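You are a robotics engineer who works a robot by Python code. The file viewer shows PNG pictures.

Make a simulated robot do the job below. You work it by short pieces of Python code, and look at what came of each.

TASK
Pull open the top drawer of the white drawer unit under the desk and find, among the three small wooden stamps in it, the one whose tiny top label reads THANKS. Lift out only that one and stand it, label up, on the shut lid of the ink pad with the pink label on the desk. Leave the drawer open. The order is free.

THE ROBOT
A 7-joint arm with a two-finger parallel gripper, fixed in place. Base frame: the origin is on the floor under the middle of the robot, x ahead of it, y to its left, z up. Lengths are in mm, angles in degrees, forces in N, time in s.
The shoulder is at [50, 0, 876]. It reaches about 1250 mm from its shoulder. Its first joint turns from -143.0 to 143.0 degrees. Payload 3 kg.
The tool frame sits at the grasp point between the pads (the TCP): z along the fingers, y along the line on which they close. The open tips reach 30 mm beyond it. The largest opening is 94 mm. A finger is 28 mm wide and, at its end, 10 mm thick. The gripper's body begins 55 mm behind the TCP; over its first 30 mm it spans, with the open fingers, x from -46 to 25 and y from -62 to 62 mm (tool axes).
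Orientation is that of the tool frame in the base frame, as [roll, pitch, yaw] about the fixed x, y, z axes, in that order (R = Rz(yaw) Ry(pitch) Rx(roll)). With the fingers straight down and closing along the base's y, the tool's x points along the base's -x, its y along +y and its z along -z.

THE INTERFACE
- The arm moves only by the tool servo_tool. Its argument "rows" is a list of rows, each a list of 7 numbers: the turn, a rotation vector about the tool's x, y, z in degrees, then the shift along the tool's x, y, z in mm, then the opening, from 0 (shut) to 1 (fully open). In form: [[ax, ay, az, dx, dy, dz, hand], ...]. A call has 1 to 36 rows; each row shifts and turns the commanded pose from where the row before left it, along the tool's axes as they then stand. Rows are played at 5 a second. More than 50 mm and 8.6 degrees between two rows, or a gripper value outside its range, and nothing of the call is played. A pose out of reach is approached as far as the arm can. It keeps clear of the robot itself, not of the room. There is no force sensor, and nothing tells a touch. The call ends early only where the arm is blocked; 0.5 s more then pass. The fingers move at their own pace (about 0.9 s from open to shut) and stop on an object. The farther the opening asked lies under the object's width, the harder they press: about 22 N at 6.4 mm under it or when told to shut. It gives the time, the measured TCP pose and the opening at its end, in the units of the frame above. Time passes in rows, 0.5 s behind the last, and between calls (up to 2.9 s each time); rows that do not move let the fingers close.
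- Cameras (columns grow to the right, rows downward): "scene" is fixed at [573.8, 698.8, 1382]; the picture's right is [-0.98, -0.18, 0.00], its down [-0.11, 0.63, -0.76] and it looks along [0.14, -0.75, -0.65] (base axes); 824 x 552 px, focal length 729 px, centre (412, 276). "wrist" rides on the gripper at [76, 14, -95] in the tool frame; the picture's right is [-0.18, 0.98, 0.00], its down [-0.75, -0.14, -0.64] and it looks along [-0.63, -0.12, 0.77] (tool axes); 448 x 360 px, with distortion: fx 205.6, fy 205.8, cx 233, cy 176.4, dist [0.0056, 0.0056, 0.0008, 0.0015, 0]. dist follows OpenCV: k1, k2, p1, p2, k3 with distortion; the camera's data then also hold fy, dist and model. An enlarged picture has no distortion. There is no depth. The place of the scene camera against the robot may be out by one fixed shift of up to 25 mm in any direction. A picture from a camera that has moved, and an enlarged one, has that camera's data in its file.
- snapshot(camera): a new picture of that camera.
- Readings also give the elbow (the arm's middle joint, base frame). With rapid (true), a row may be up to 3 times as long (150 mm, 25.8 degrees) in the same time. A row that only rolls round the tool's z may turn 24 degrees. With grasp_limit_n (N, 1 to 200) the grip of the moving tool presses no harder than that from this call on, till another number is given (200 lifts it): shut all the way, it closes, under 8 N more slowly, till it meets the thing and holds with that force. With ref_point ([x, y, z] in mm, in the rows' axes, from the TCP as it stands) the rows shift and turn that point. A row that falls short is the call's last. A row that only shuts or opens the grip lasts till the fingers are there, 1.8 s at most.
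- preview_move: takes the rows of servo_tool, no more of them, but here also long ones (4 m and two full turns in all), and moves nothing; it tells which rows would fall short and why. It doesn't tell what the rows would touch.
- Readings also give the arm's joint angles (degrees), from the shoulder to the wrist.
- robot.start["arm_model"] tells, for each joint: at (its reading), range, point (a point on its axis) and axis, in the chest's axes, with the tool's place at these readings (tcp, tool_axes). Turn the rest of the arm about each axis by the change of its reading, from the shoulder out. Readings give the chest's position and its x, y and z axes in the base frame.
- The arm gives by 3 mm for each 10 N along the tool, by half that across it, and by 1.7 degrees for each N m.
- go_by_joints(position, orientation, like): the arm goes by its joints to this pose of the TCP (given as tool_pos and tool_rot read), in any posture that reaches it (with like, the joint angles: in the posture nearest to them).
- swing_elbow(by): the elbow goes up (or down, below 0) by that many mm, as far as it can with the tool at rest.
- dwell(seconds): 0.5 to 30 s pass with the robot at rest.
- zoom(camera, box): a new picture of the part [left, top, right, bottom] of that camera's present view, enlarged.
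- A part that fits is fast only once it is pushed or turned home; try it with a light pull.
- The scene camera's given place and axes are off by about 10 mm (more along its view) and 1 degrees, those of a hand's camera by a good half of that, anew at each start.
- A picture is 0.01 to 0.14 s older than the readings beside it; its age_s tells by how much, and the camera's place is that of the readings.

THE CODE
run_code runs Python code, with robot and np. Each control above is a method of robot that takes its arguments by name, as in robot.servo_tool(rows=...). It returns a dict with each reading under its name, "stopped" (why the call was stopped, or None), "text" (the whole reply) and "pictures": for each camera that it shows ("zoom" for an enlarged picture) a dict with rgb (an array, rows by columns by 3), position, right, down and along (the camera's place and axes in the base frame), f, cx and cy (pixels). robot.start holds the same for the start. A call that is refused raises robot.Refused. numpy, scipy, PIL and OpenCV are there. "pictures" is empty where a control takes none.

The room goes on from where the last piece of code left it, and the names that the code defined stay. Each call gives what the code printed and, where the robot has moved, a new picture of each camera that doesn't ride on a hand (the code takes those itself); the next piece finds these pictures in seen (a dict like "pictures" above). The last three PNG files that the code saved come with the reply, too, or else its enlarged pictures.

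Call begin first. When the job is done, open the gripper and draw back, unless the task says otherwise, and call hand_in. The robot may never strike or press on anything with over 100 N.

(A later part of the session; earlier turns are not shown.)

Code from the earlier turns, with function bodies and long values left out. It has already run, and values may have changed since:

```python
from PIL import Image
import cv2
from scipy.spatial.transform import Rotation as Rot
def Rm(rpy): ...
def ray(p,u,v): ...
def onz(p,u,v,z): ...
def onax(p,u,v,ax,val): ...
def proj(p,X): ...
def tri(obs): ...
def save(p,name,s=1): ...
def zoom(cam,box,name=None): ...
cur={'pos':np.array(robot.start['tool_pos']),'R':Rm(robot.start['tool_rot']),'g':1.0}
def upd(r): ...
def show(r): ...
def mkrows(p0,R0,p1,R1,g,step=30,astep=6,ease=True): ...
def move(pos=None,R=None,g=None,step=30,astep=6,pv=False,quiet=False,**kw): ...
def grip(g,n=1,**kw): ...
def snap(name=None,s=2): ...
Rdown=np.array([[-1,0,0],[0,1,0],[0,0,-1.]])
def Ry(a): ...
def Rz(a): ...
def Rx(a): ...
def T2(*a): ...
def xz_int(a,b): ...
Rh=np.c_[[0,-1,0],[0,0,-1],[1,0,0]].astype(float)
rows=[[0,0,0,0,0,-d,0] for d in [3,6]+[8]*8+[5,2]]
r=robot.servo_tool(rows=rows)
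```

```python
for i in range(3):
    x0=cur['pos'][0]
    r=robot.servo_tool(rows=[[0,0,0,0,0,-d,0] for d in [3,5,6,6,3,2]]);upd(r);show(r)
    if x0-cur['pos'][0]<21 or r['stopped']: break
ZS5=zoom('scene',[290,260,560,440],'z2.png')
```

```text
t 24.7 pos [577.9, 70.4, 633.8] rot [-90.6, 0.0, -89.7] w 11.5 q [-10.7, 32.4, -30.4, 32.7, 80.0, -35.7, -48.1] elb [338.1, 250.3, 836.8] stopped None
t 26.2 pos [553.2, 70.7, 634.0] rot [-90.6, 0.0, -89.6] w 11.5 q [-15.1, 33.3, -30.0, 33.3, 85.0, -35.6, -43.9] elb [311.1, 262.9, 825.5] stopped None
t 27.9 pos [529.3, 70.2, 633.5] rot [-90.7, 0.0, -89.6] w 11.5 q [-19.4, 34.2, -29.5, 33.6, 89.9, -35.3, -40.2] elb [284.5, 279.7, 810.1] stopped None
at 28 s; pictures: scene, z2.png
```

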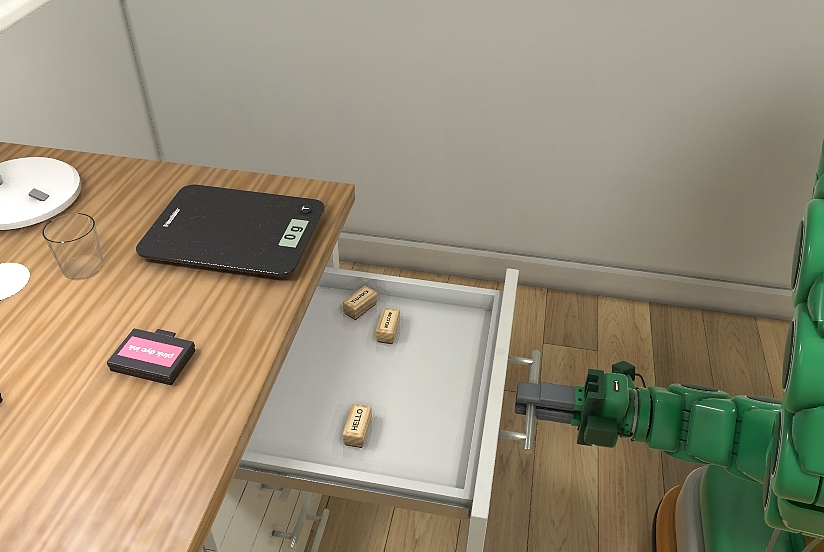

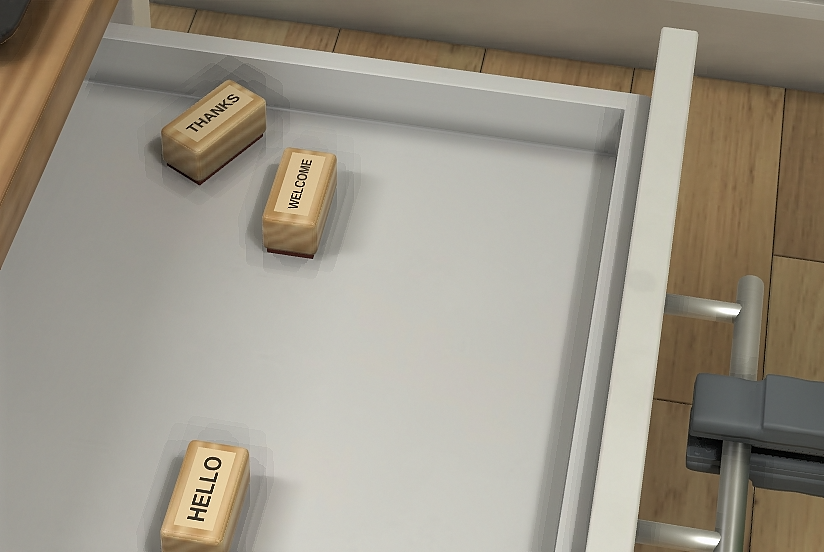

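```python
S6=seen['scene']
for z in (620,640,660):
    print(z,onz(S6,360,297,z),onz(S6,388,320,z))
for uv in [(354,185),(190,550)]: print(onz(S6,*uv,750),onz(S6,*uv,770))
print(proj(S6,cur['pos']))
ZS6=zoom('scene',[320,260,430,350],'z2.png')
print(robot.preview_move(rows=[[0,0,0,0,0,-10,0]]*12)['text'])
```

```text
620 [ 805.19 -124.82  620.  ] [751.48 -81.55 620.  ]
640 [ 799.12 -103.21  640.  ] [746.82 -61.07 640.  ]
660 [793.05 -81.59 660.  ] [742.16 -40.59 660.  ]
[ 836.23 -240.55  750.  ] [ 827.93 -210.82  770.  ]
[839.72 387.35 750.  ] [831.31 397.2  770.  ]
[531.37 412.69]
every row is in reach
at 28 s; pictures: scene, z2.png
```

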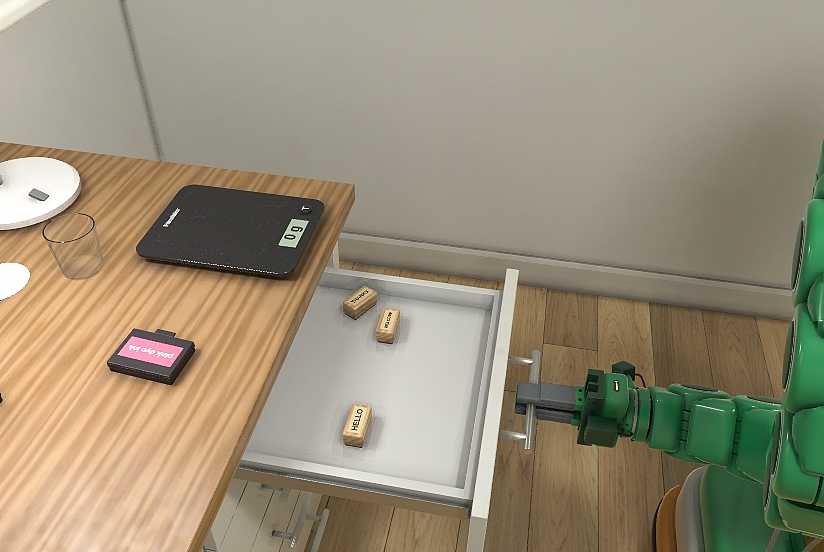

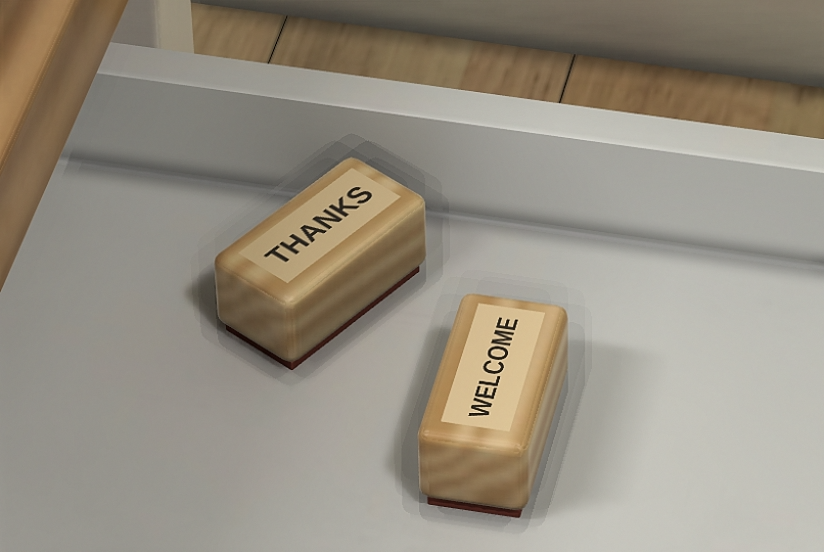

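```python
for i in range(5):
    x0=cur['pos'][0]
    r=robot.servo_tool(rows=[[0,0,0,0,0,-d,0] for d in [3,4,3,2,0]]);upd(r);show(r)
    if x0-cur['pos'][0]<9 or r['stopped']: break
ZS7=zoom('scene',[330,260,630,460],'z2.png')
```

```text
t 29.0 pos [518.0, 71.3, 633.2] rot [-90.5, 0.1, -89.6] w 11.5 q [-21.4, 34.7, -29.3, 33.7, 92.1, -35.3, -38.5] elb [267.8, 280.2, 803.2] stopped None
t 30.1 pos [504.0, 71.1, 633.8] rot [-90.6, 0.1, -89.5] w 11.5 q [-23.9, 35.2, -29.1, 33.9, 94.7, -35.0, -36.5] elb [255.1, 286.5, 796.7] stopped None
t 31.2 pos [491.5, 71.1, 634.3] rot [-90.6, 0.1, -89.5] w 11.5 q [-26.1, 35.7, -29.0, 34.0, 97.0, -34.7, -34.9] elb [237.3, 289.8, 789.6] stopped None
t 32.3 pos [481.1, 70.7, 633.5] rot [-90.5, 0.1, -89.6] w 11.5 q [-27.3, 36.1, -30.0, 34.0, 100.3, -34.1, -34.0] elb [218.6, 289.8, 788.6] stopped None
t 33.4 pos [470.0, 71.6, 633.9] rot [-90.5, 0.1, -89.6] w 11.5 q [-29.3, 36.6, -30.0, 34.1, 102.4, -33.8, -32.8] elb [202.7, 297.7, 780.3] stopped None
at 33 s; pictures: scene, z2.png
```

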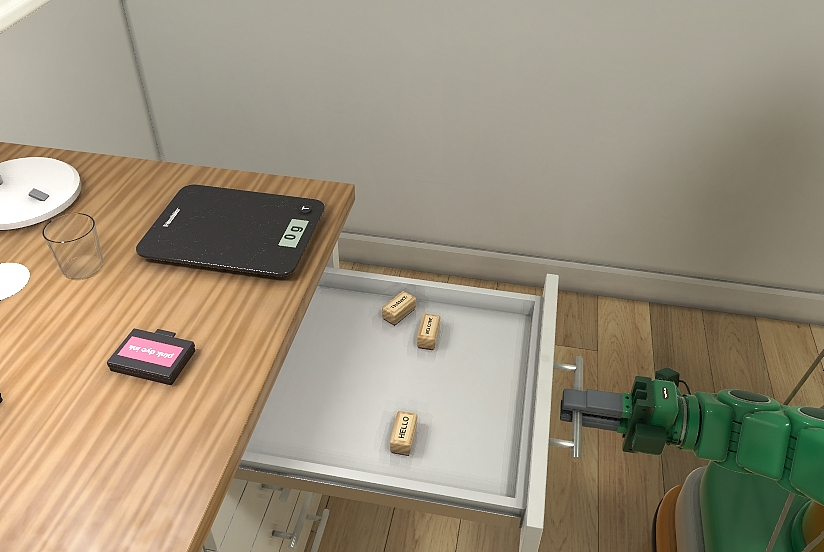

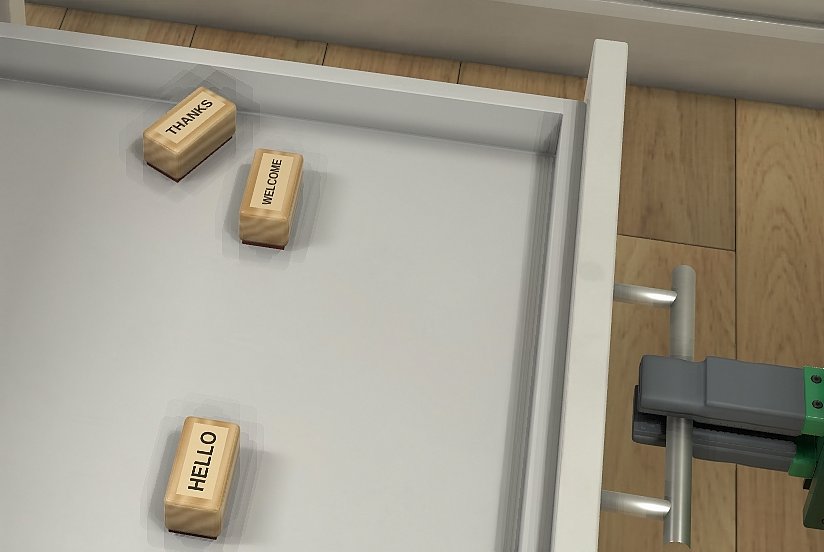

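```python
grip(0.5,2)
print(robot.preview_move(rows=[[0,0,0,0,0,-10,0.5]]*6)['text'])
P8=(cur['pos'].copy(),cur['R'].copy(),cur['w'])
ZS8=zoom('scene',[540,340,720,460],'z2.png')
W8=snap('w.png')
```

```text
t 34.4 pos [468.1, 69.1, 636.1] rot [-90.0, 0.1, -89.6] w 47.3 q [-29.4, 36.7, -29.8, 34.0, 102.9, -34.0, -32.4] elb [204.3, 294.8, 780.9] stopped None
every row is in reach
at 34 s; pictures: scene, z2.png, w.png
```

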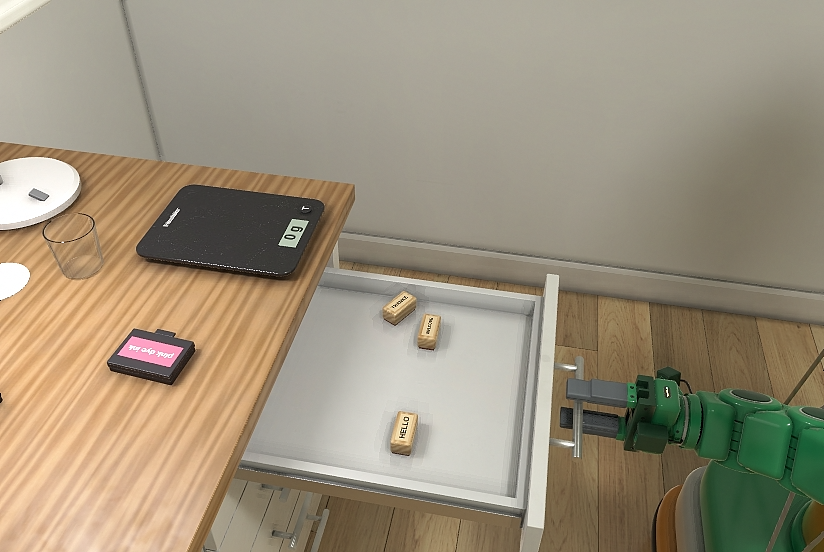

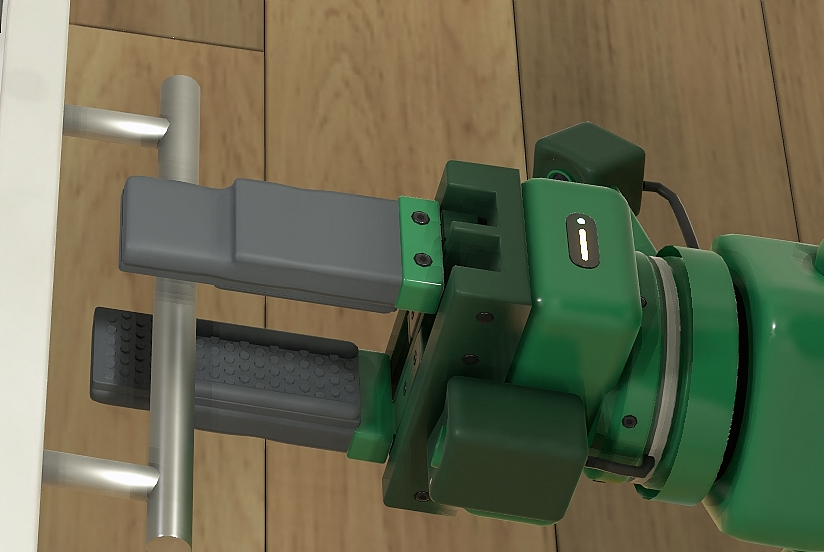

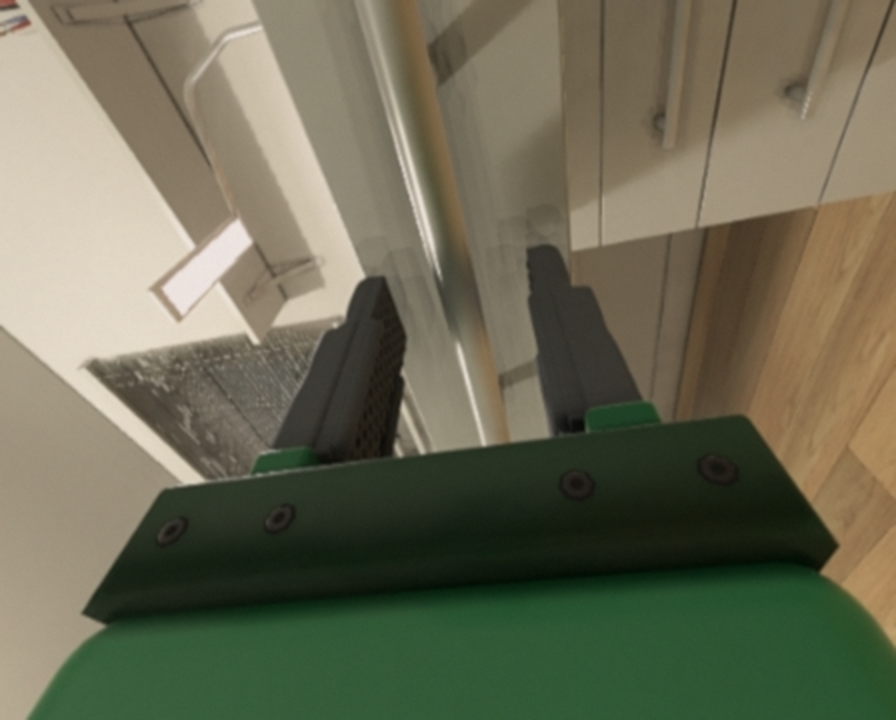

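```python
r=robot.servo_tool(rows=[[0,0,0,0,0,-d,0.5] for d in [5,10,10,10,7,3]]);upd(r);show(r)
def pvpath(wps):
    p,R=cur['pos'],cur['R'];rows=[];idx=[]
    for q,Q in wps:
        rows+=mkrows(np.array(p,float),R,q,Q,cur['g'],50,12,False);p,R=q,Q;idx.append(len(rows))
    print(idx,robot.preview_move(rows=rows)['text'])
pvpath([([430,70,700],Rh),([500,70,780],Rh),([620,50,850],Ry(45)@Rh),([680,0,850],Rdown)])
```

```text
t 36.1 pos [422.8, 70.2, 637.1] rot [-90.1, -0.4, -89.6] w 47.3 q [-62.3, 37.5, -2.1, 34.4, 82.7, -37.7, -22.3] elb [199.7, 318.3, 736.7] stopped None
[2, 5, 9, 18] would fall short: row 2, 3, 4, 5, 6, 7, 8, 9, 10, 11, 12, 13, 14, 15, 16, 17, 18 (row 2: joint 2, 4 at its end (1 is at the shoulder); short by 11.0 mm and 0.0 degrees; another posture of the arm reaches the last pose)
at 36 s; pictures: scene
```

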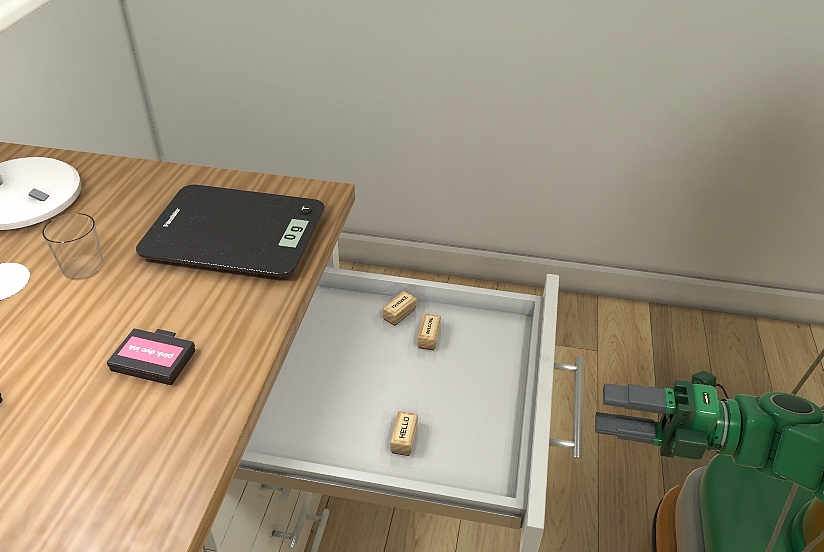

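```python
for yaw,yy in ((-30,70),(-40,90),(-30,120),(-45,120)):
    Ry_=Rz(yaw)@Rh
    print(yaw,yy)
    pvpath([([423,yy,640],Ry_),([425,yy,770],Ry_),([520,yy,800],Ry_),([640,70,850],Ry(45)@Rh),([680,0,850],Ry(90)@Rh)])
```

```text
-30 70
[3, 6, 8, 13, 17] would fall short: row 6, 7, 9, 10, 11, 12, 13, 14, 15, 16, 17 (row 6: joint 4 at its end (1 is at the shoulder); short by 15.0 mm and 0.0 degrees; another posture of the arm reaches the last pose)
-40 90
[4, 7, 9, 14, 18] would fall short: row 11, 12, 13, 14, 15, 16, 17, 18 (row 11: joint 4 at its end (1 is at the shoulder); short by 22.0 mm and 10.0 degrees; another posture of the arm reaches the last pose)
-30 120
[3, 6, 8, 13, 17] would fall short: row 9, 10, 11, 12, 13, 14, 15, 16, 17 (row 9: joint 4 at its end (1 is at the shoulder); short by 8.0 mm and 3.0 degrees; another posture of the arm reaches the last pose)
-45 120
[4, 7, 9, 15, 19] would fall short: row 12, 13, 14, 15, 16, 17, 18, 19 (row 12: joint 4 at its end (1 is at the shoulder); short by 16.0 mm and 7.0 degrees; another posture of the arm reaches the last pose)
at 36 s; pictures: scene
```

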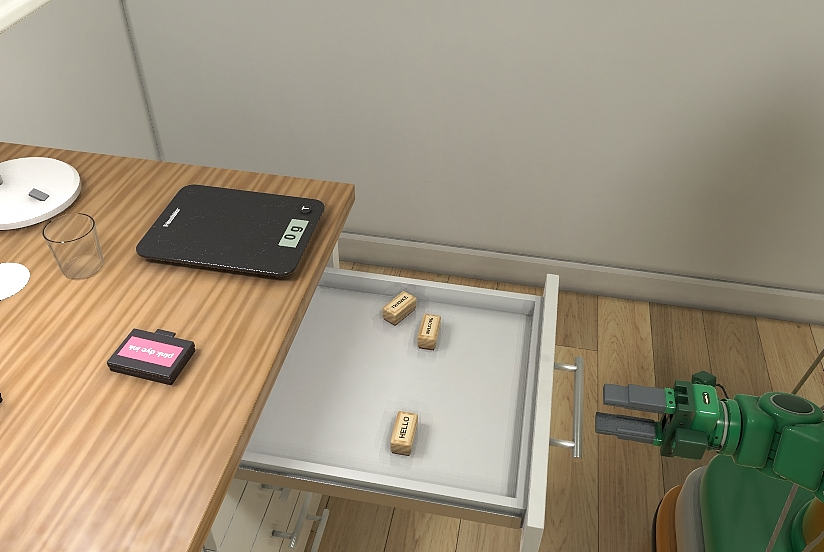

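```python
Ry_=Rz(-42)@Rh
pvpath([([420,95,640],Ry_),([425,95,790],Ry_),([520,95,830],Ry_)])
r=move([420,95,640],Ry_,step=20,astep=4)
if not r['stopped']: r=move([425,95,790],Ry_,step=20)
```

```text
[4, 8, 11] every row is in reach
t 39.0 pos [419.8, 94.1, 639.6] rot [-90.4, 0.1, -132.3] w 47.3 q [-68.2, 30.8, 6.3, 29.6, 96.4, -28.4, -59.4] elb [267.2, 406.9, 863.3] stopped None
t 41.3 pos [424.3, 94.9, 790.0] rot [-89.9, -0.1, -131.9] w 47.3 q [-64.1, 22.8, 6.4, 35.1, 96.0, -30.7, -60.5] elb [288.5, 391.1, 1022.2] stopped None
at 41 s; pictures: scene
```

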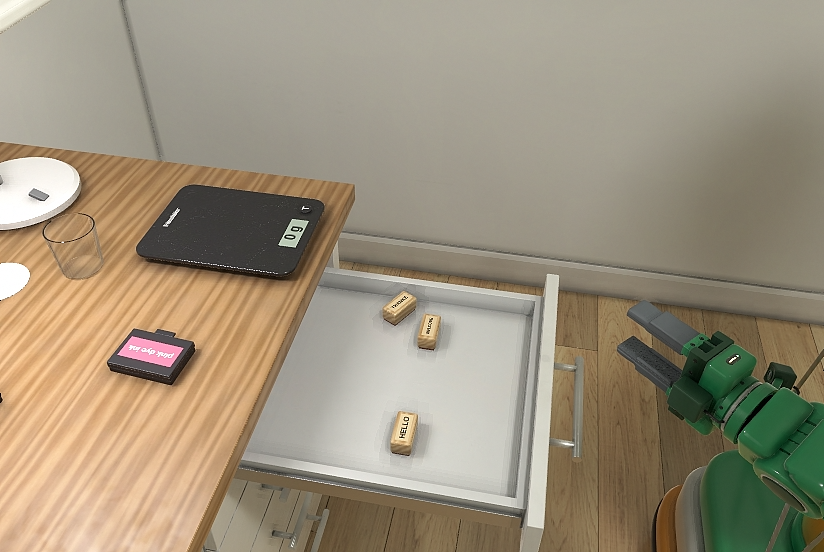

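```python
pvpath([([640,60,860],Ry_)])
r=move([640,60,860],Ry_,step=30)
pvpath([([690,0,860],Rdown)])
pvpath([([690,0,860],Ry(90)@Rh),([690,0,860],Rdown)])
```

```text
[5] every row is in reach
t 43.6 pos [640.3, 57.5, 860.2] rot [-89.8, -0.2, -132.0] w 47.3 q [-34.6, 19.2, -3.9, 31.9, 82.9, -28.9, -84.0] elb [421.1, 292.8, 1118.5] stopped None
[9] every row is in reach
[9, 17] every row is in reach
at 44 s; pictures: scene
```

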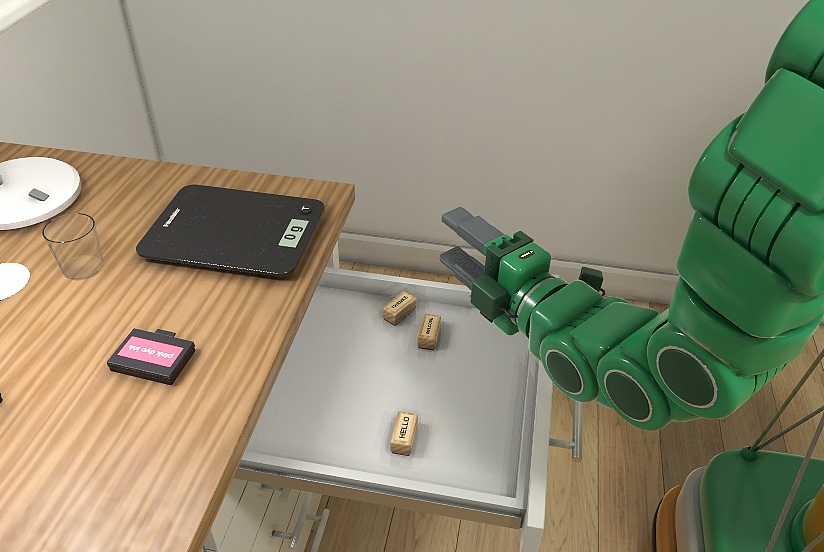

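```python
S9=seen['scene']
ZS9=zoom('scene',[365,275,455,355],'z2.png')
a=onz(ZS7,158,141,640);b=onz(ZS7,220,96,640);print(a,b,np.degrees(np.arctan2(*(a-b)[1::-1])),np.linalg.norm(a-b))
Rg=Rz(52)@Rdown
pvpath([([690,-60,840],Rg)])
r=move([690,-60,840],Rg,g=1.0)
r=move([715,-80,760],Rg,step=20)
W10=snap('w.png')
```

```text
[751.5  -80.33 640.  ] [ 724.95 -122.52  640.  ] 57.82020610920997 49.853317548102716
[8] would fall short: row 7, 8 (row 7: joint 7 at its end (1 is at the shoulder); short by 15.0 mm and 11.0 degrees; another posture of the arm reaches the last pose)
t 46.7 pos [678.2, -30.5, 845.7] rot [-158.1, -0.1, -129.2] w 94.3 q [-13.9, 11.6, 16.4, 27.4, 100.7, -12.4, -172.7] elb [462.8, -39.1, 1288.1] stopped None
t 47.2 pos [678.1, -28.9, 845.2] rot [-157.9, -0.1, -129.0] w 94.3 q [-15.2, 11.5, 18.3, 27.3, 97.5, -13.1, -172.0] elb [467.1, -42.3, 1283.8] stopped None
at 47 s; pictures: scene, z2.png, w.png
```

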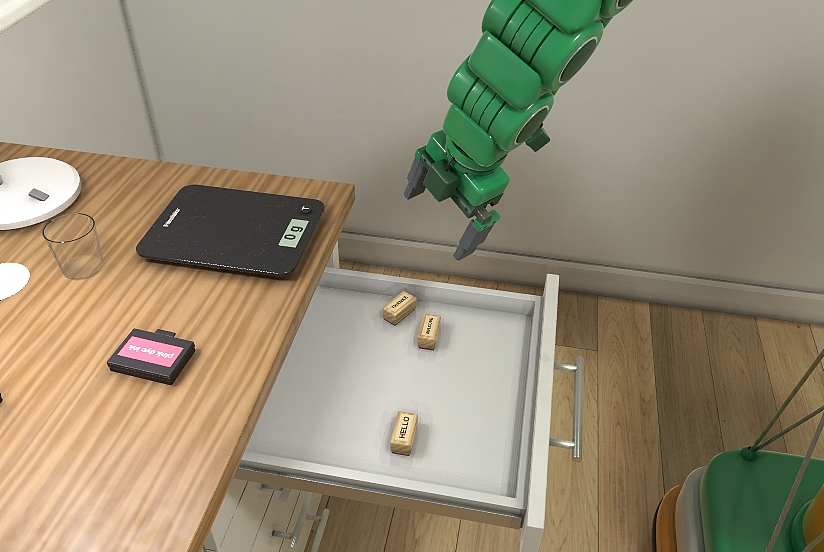

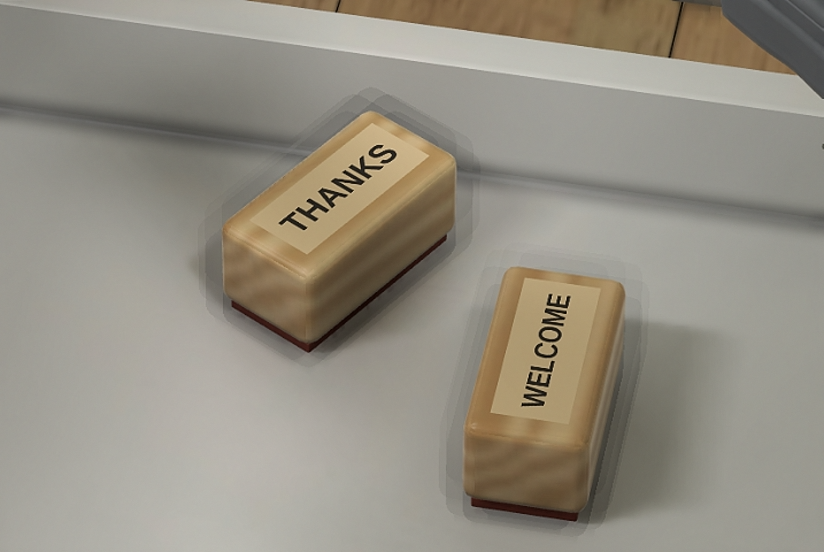

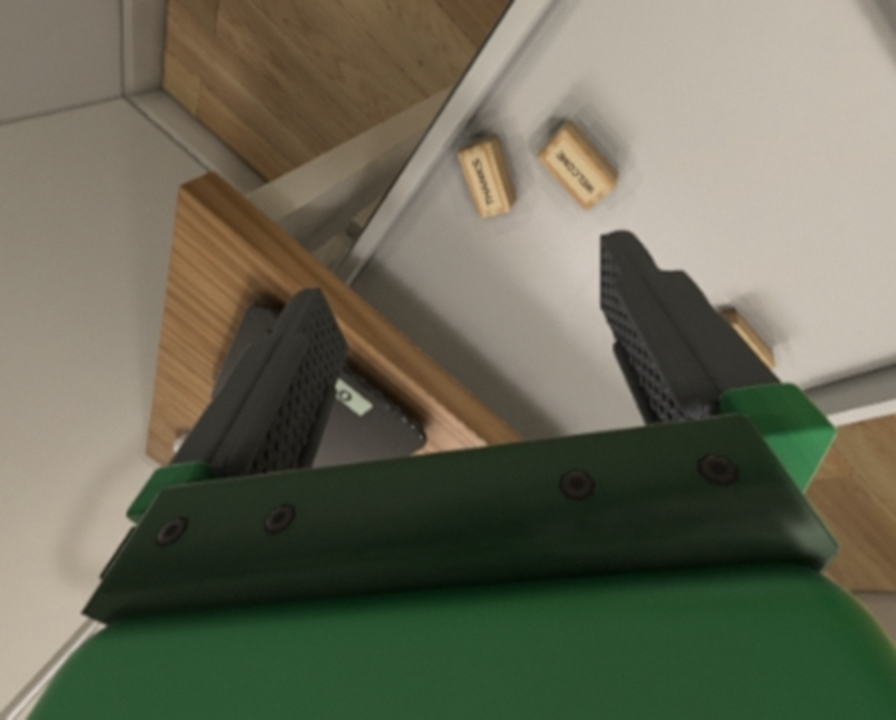

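```python
Z10=zoom('wrist',[200,30,330,134]);save(Z10,'z1.png',2)
pvpath([([660,-29,930],cur['R'])])
r=move([660,-29,930],cur['R'],step=25)
rpy=Rot.from_matrix(Rg).as_euler('xyz',degrees=True)
r=robot.go_by_joints(position=[660,-60,920],orientation=[float(x) for x in rpy],like=[5,9,0,26,0,18,-55]);upd(r);show(r)
```

```text
[2] would fall short: row 1, 2 (row 1: joint 7 at its end (1 is at the shoulder); short by 42.0 mm and 0.0 degrees; another posture of the arm reaches the last pose)
t 47.7 pos [677.4, -30.1, 847.2] rot [-157.9, -0.2, -129.2] w 94.3 q [-14.5, 11.4, 17.5, 27.5, 98.6, -12.9, -171.9] elb [462.9, -45.0, 1290.7] stopped None
t 52.1 pos [659.7, -60.2, 919.8] rot [179.9, 0.2, -128.1] w 94.3 q [5.8, 11.8, 0.0, 23.0, 0.3, 17.5, -57.9] elb [468.9, -43.5, 1354.1] stopped None
at 52 s; pictures: scene, z1.png
```

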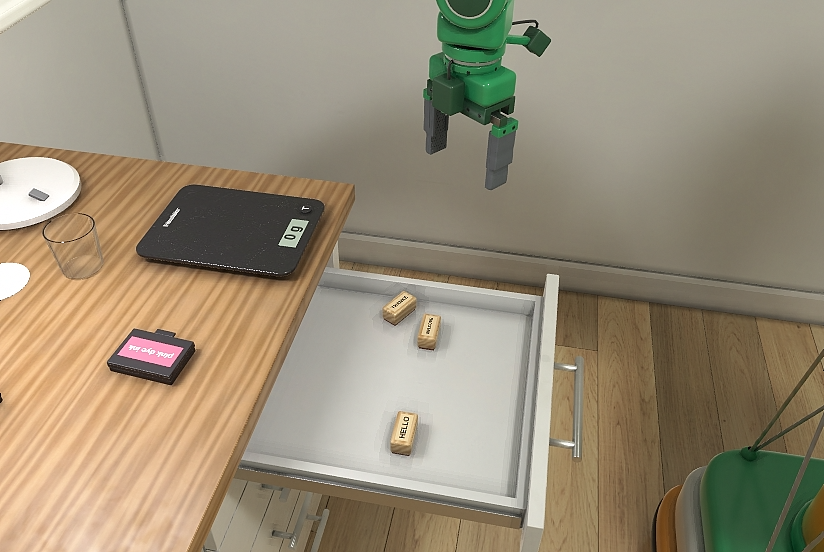

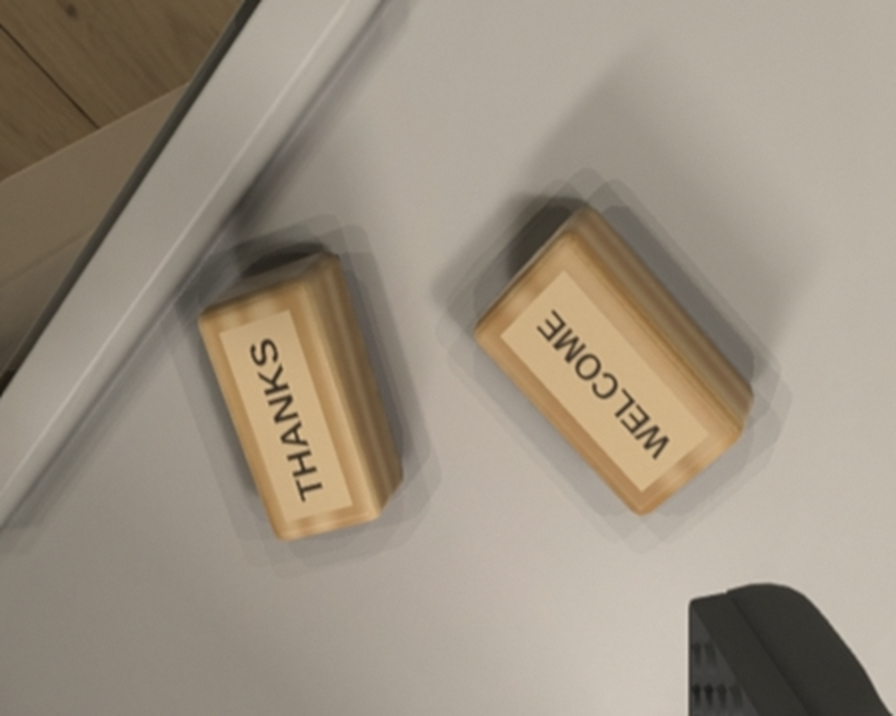

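```python
def safe_move(pos,R=None,g=None,**kw):
    R=cur['R'] if R is None else R
    t=robot.preview_move(rows=mkrows(cur['pos'],cur['R'],pos,R,cur['g'],50,8,False))['text']
    if 'every row is in reach' not in t: raise RuntimeError(t)
    return move(pos,R,g,**kw)
def zoomat(P,X,half=50,name=None):
    u,v=proj(P,X); w=half;h=half*0.8
    u=min(max(u,w),448-w);v=min(max(v,h),360-h)
    Z=zoom('wrist',[int(u-w),int(v-h),int(u+w),int(v+h)])
    if name: save(Z,name,2)
    return Z
safe_move([690,-150,730],Rg,step=30)
robot.dwell(seconds=0.5)
W11=snap();Z11=zoomat(W11,[725,-75,620],60,'z1.png')
safe_move([760,-40,730],Rg,step=20)
robot.dwell(seconds=0.5)
W12=snap('w.png');Z12=zoomat(W12,[725,-75,620],70,'z2.png')
```

```text
t 54.7 pos [690.2, -150.3, 730.9] rot [-180.0, -0.1, -128.1] w 94.3 q [10.8, 18.9, 2.5, 21.3, -4.7, 12.7, -63.2] elb [546.4, -122.0, 1196.6] stopped None
t 57.4 pos [761.0, -40.3, 728.0] rot [179.9, -0.1, -128.1] w 94.3 q [3.5, 21.0, -0.3, 17.6, 0.1, 15.6, -55.0] elb [587.7, -31.8, 1177.6] stopped None
at 58 s; pictures: scene, z1.png, w.png, z2.png
```

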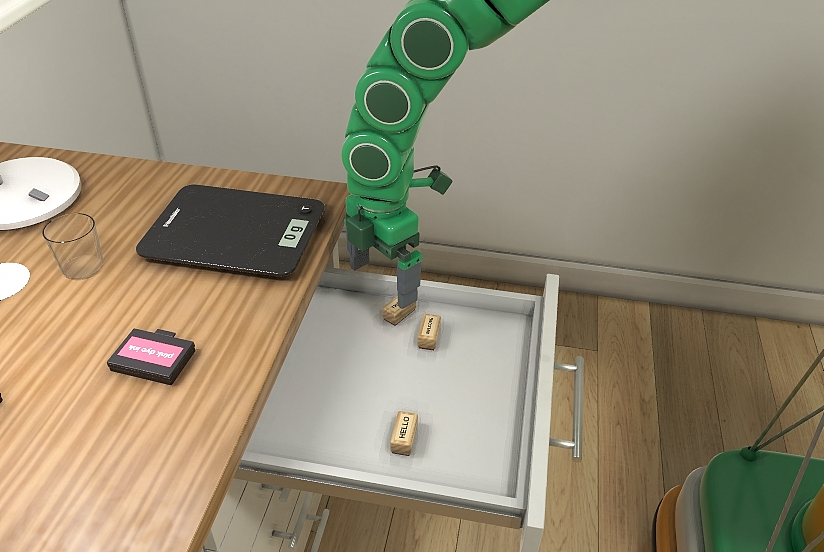

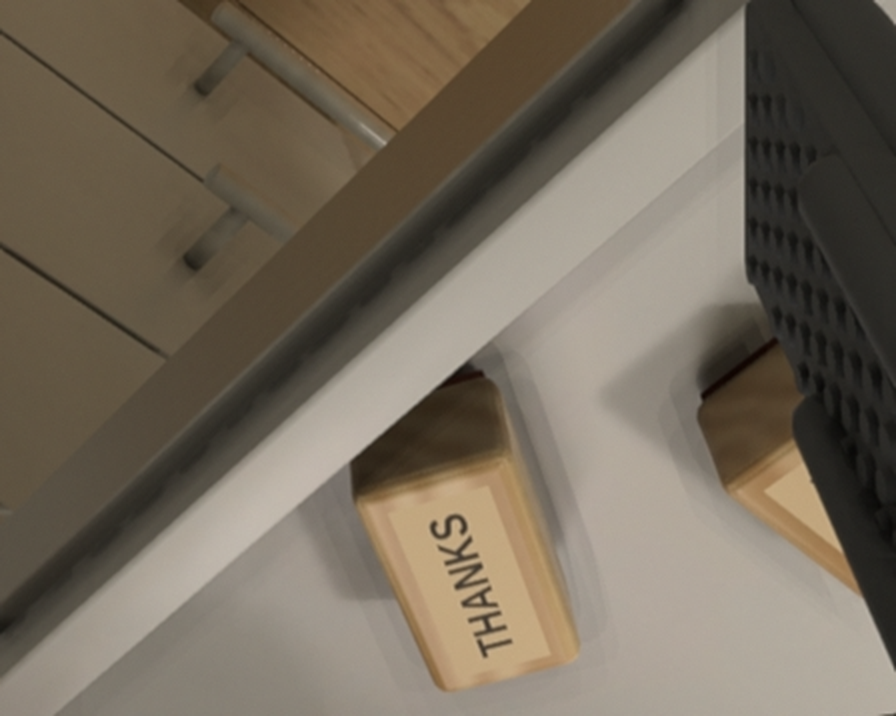

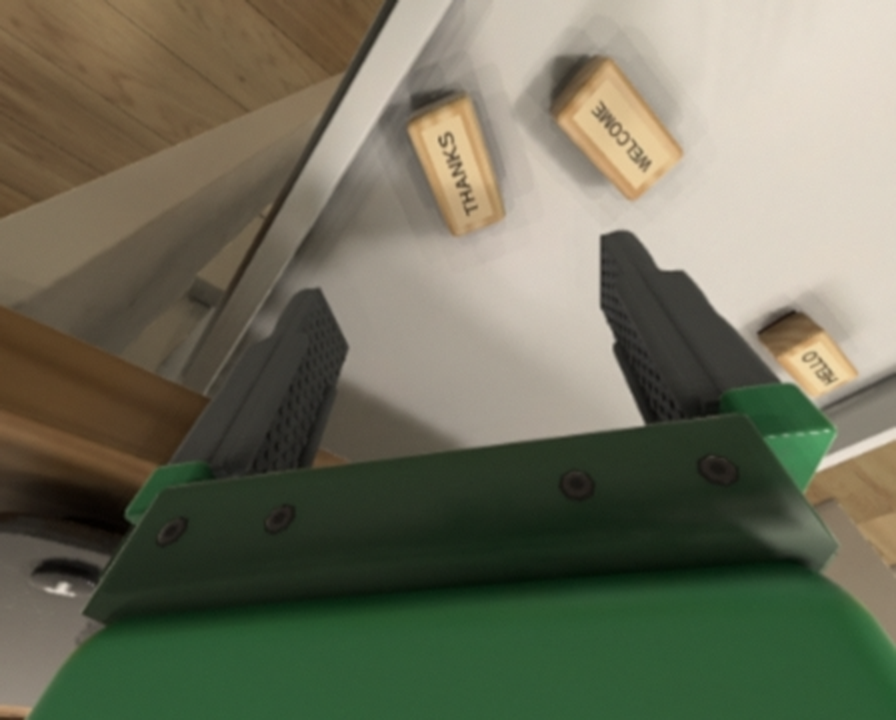

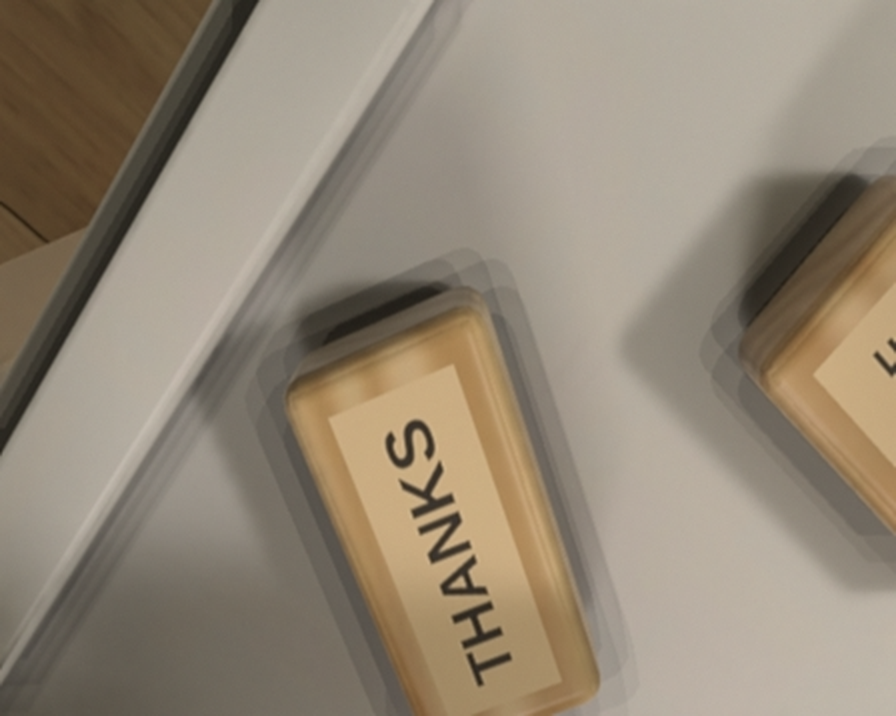

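```python
lab={'A':[(Z10,219,331),(Z11,391,517),(Z12,329,419)],'B':[(Z10,289,310),(Z11,487,486),(Z12,455,364)],'C':[(Z10,353,506),(Z11,551,654),(Z12,562,682)],'D':[(Z10,288,524),(Z11,464,675)]}
L={}
for k,v in lab.items():
    L[k]=T2(*v);print(k,L[k],T2(*v[1:]) if len(v)>2 else '')
print('welcome lab corner',T2((Z10,500,336),(Z11,765,491),(Z12,813,375)))
zt=np.mean([L[k][0][2] for k in L]);print(zt)
for nm,Z,pts in (('thanks Z10',Z10,[(199,316),(303,283),(381,517),(281,541)]),('welcome Z10',Z10,[(474,332),(568,232),(744,434),(643,516)])):
    print(nm,[onz(Z,u/2,v/2,zt) for u,v in pts])
# wall inner top edge
def yz_int(a,b):
    (o1,d1),(o2,d2)=ray(*a),ray(*b)
    t=np.linalg.solve(np.array([[d1[1],-d2[1]],[d1[2],-d2[2]]]),(o2-o1)[[1,2]])
    return o1+t[0]*d1,o2+t[1]*d2
print('wall inner top',yz_int((Z11,450/2,375/2),(Z12,225/2,305/2)))
print('wall outer top',yz_int((Z11,380/2,310/2),(Z12,130/2,225/2)))
print('rubber corner',onz(Z11,482/2,372/2,zt-28))
```

```text
A (array([739.79, -79.93, 650.4 ]), [1.1, 1.2, 0.8]) (array([739.22, -80.29, 650.45]), [0.8, 0.8])
B (array([726.11, -72.41, 649.29]), [1.5, 1.0, 0.7]) (array([725.42, -72.83, 649.19]), [0.5, 0.5])
C (array([745.09, -36.58, 648.99]), [1.4, 1.1, 0.8]) (array([744.33, -37.11, 649.07]), [0.6, 0.6])
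D (array([759.35, -42.89, 648.48]), [1.5, 1.5]) 
welcome lab corner (array([698.85, -40.11, 649.52]), [1.4, 1.3, 0.7])
649.2896934055923
thanks Z10 [array([742.45, -84.43, 649.29]), array([721.82, -73.06, 649.29]), array([743.46, -30.34, 649.29]), array([764.82, -41.55, 649.29])]
welcome Z10 [array([703.51, -43.46, 649.29]), array([679.66, -43.99, 649.29]), array([678.82,   4.4 , 649.29]), array([702.45,   4.64, 649.29])]
wall inner top (array([710.76, -96.45, 656.04]), array([737.3 , -96.45, 656.04]))
wall outer top (array([ 711.61, -108.68,  651.06]), array([ 739.  , -108.68,  651.06]))
rubber corner [722.88 -71.26 621.29]
at 58 s; pictures: none, as the robot has not moved
```

```python
C=np.mean([L[k][0] for k in L],0);print(C)
Rg=Rz(62.2)@Rdown
safe_move([C[0],C[1],720],Rg,g=0.45,step=15,astep=4)
safe_move([C[0],C[1],690],Rg,g=0.45,step=10)
r=robot.dwell(seconds=0.5);upd(r);show(r)
W13=snap('w.png');Z13=zoom('wrist',[160,90,310,210])
def tp(v): return cur['pos']+cur['R']@np.array(v,float)
def draw(Z,pts,name,s=2,col=(255,0,0)):
    im=cv2.resize(Z['rgb'],None,fx=s,fy=s,interpolation=cv2.INTER_CUBIC)
    for X in pts:
        u,v=proj(Z,X)*s;cv2.drawMarker(im,(int(round(u)),int(round(v))),col,cv2.MARKER_CROSS,10,1)
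    Image.fromarray(im).save(name)
w=cur['w']/2
tips=[tp([sx*14,sy*w,30]) for sx in (1,-1) for sy in (1,-1)]
draw(Z13,tips+[L[k][0] for k in L],'z1.png')
ZS13=zoom('scene',[345,250,465,350],'z2.png');P13=(cur['pos'].copy(),cur['R'].copy(),cur['w'])
```

```text
[742.58 -57.95 649.29]
t 59.2 pos [739.9, -57.5, 721.4] rot [-179.8, 0.1, -117.6] w 42.0 q [3.6, 20.4, 1.1, 19.1, -1.5, 14.1, -66.9] elb [582.7, -47.9, 1178.0] stopped None
t 60.7 pos [744.3, -57.1, 689.9] rot [-179.8, 0.0, -117.6] w 42.0 q [3.6, 21.6, 1.1, 18.6, -1.5, 13.5, -66.9] elb [589.3, -47.0, 1150.3] stopped None
t 61.2 pos [744.5, -56.9, 689.9] rot [-179.8, 0.0, -117.6] w 42.0 q [3.6, 21.6, 1.1, 18.6, -1.5, 13.5, -66.9] elb [589.3, -47.0, 1150.3] stopped None
at 61 s; pictures: scene, w.png, z1.png, z2.png
```

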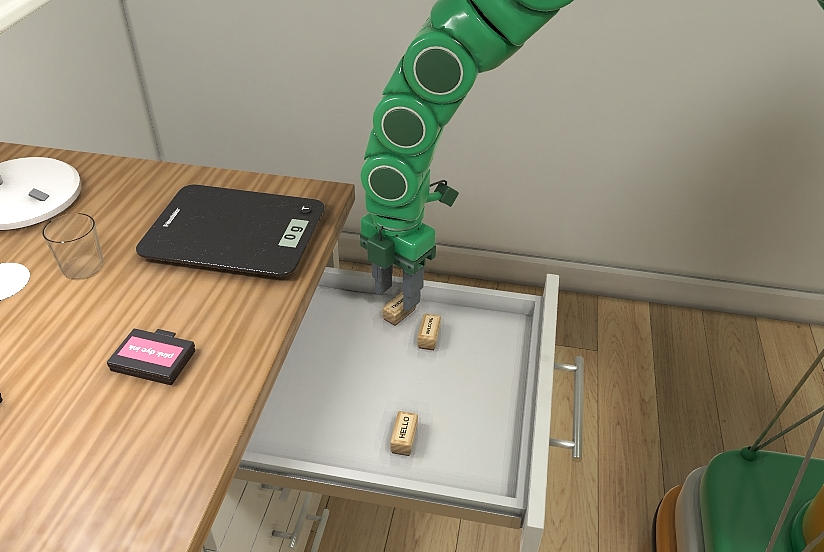

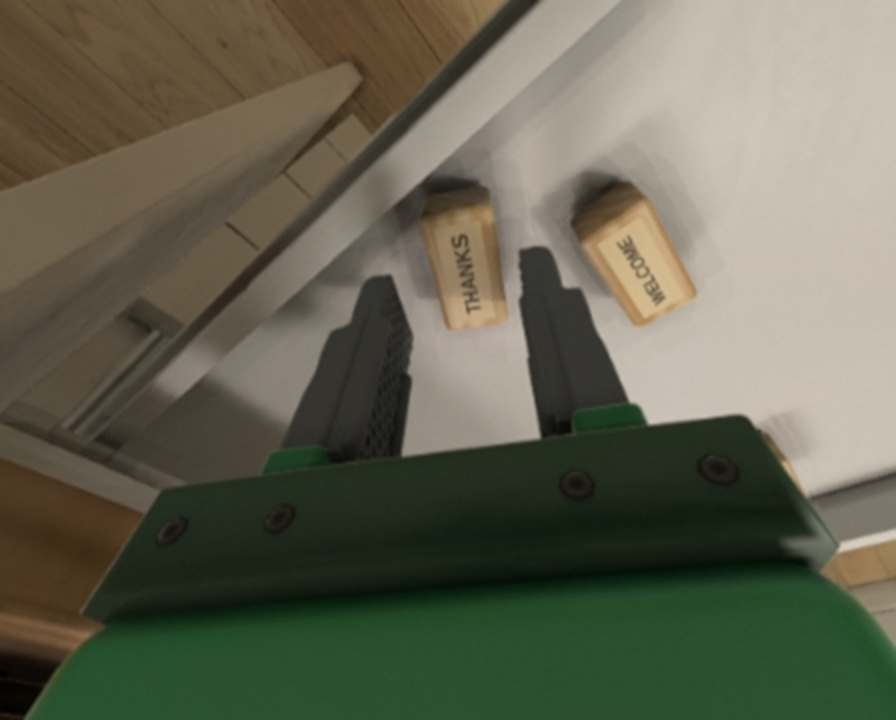

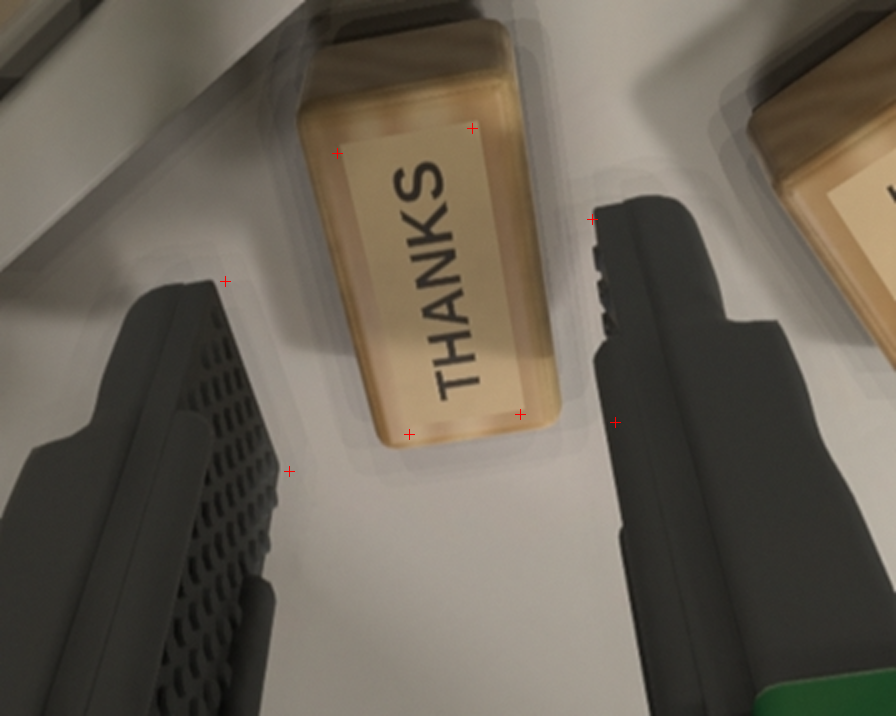

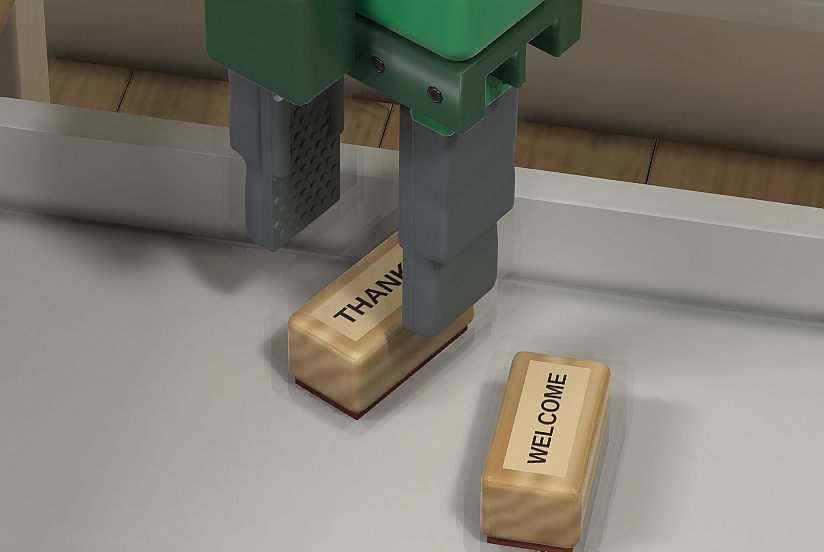

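```python
X=tp([-14,-w,30]);o,d=ray(ZS13,275,251);off=(X-o)-d*((X-o)@d);print('off',off)
Zc=dict(ZS13);Zc['position']=ZS13['position']+off
print(tri([(Zc,356,342),(Z13,525/2,408/2),(Z12,562/2,682/2)]), L['C'])
print('bottom corner',onax(Zc,357,420,1,-32.5))
safe_move([C[0]+0.3,C[1]-0.5,660],Rg,g=0.45,step=7)
r=robot.dwell(seconds=0.5);upd(r);show(r)
W14=snap();Z14=zoom('wrist',[160,110,310,230]);save(Z14,'z1.png',2)
ZS14=zoom('scene',[345,250,465,350],'z2.png')
```

```text
off [  9.83  17.7  -16.75]
(array([744.77, -36.61, 647.75]), [0.2, 0.5, 0.6]) (array([745.09, -36.58, 648.99]), [1.4, 1.1, 0.8])
bottom corner [743.91 -32.5  623.36]
t 63.0 pos [742.5, -60.1, 659.0] rot [179.9, -0.2, -117.9] w 42.0 q [3.6, 22.7, 1.1, 18.3, -1.6, 13.0, -66.5] elb [593.6, -46.1, 1126.2] stopped None
t 63.5 pos [742.4, -60.1, 659.0] rot [179.9, -0.2, -117.9] w 42.0 q [3.6, 22.7, 1.1, 18.3, -1.6, 13.0, -66.5] elb [594.8, -46.4, 1125.5] stopped None
at 63 s; pictures: scene, z1.png, z2.png
```

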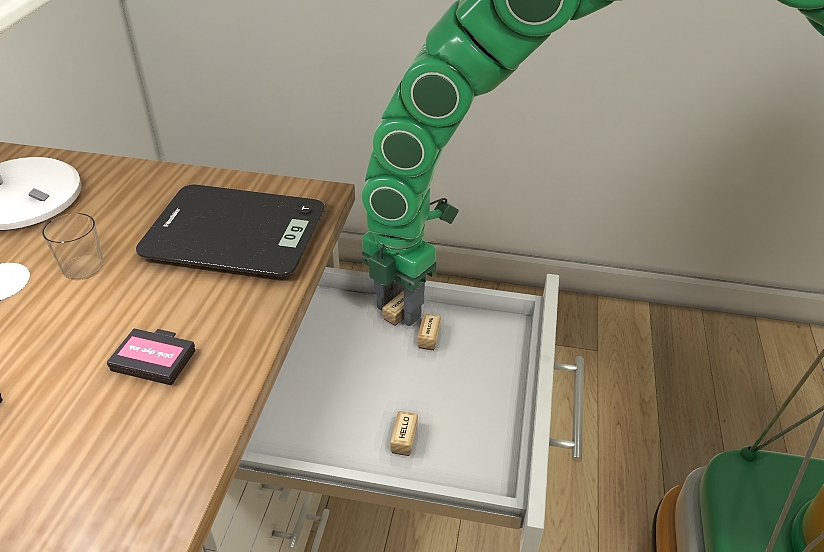

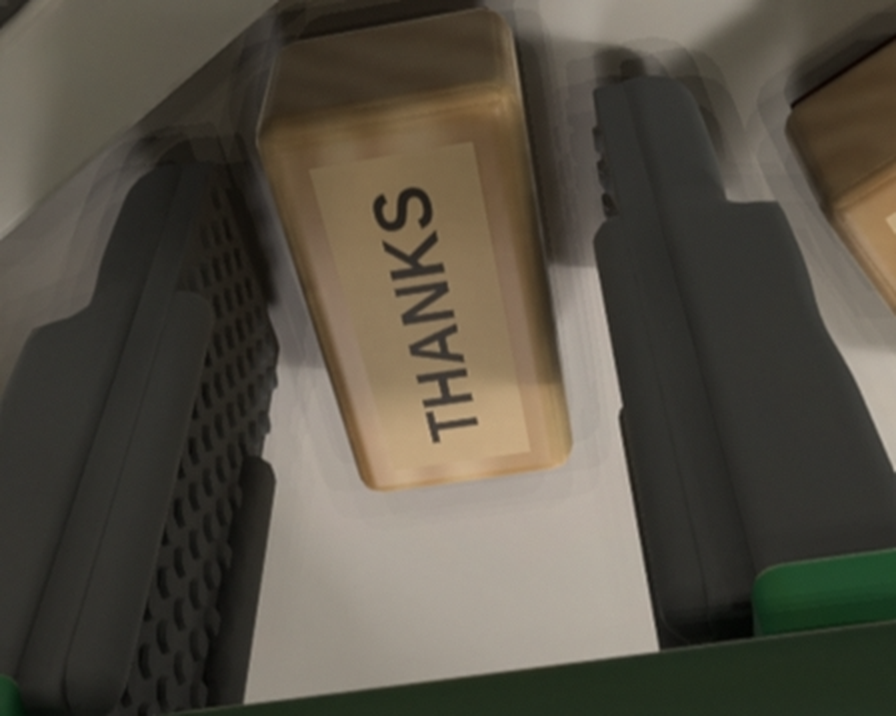

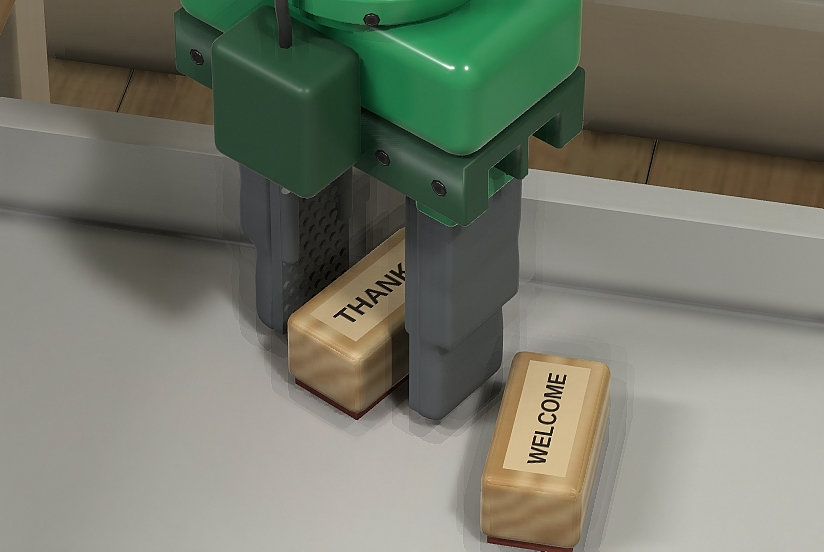

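```python
r=robot.servo_tool(rows=[[0,0,0,-1,0,-1,0.45],[0,0,0,0,0,0,0.45]]);upd(r);show(r)
r=grip(0.0,3,grasp_limit_n=12)
Pg=(cur['pos'].copy(),cur['R'].copy())
Z15=zoom('wrist',[160,110,310,230])
r=robot.servo_tool(rows=[[0,0,0,0,0,-d,0] for d in (2,4,6,10,12,12,10,4)]);upd(r);show(r)
Z16=zoom('wrist',[160,110,310,230])
Image.fromarray(np.hstack([Z15['rgb'],Z16['rgb']])).save('z1.png')
ZS16=zoom('scene',[345,240,465,350],'z2.png')
```

```text
t 63.9 pos [742.2, -58.9, 660.5] rot [179.9, -0.2, -117.9] w 42.0 q [3.5, 22.7, 1.1, 18.2, -1.5, 13.1, -66.5] elb [593.7, -48.3, 1126.7] stopped None
t 65.5 pos [742.5, -58.9, 660.7] rot [179.8, -0.2, -117.9] w 25.5 q [3.5, 22.7, 1.1, 18.2, -1.6, 13.1, -66.5] elb [593.7, -48.3, 1126.7] stopped None
t 67.5 pos [743.4, -58.4, 719.6] rot [179.8, -0.2, -117.9] w 25.5 q [3.5, 20.7, 1.1, 18.6, -1.7, 14.5, -66.3] elb [581.5, -46.4, 1176.3] stopped None
at 68 s; pictures: scene, z1.png, z2.png
```

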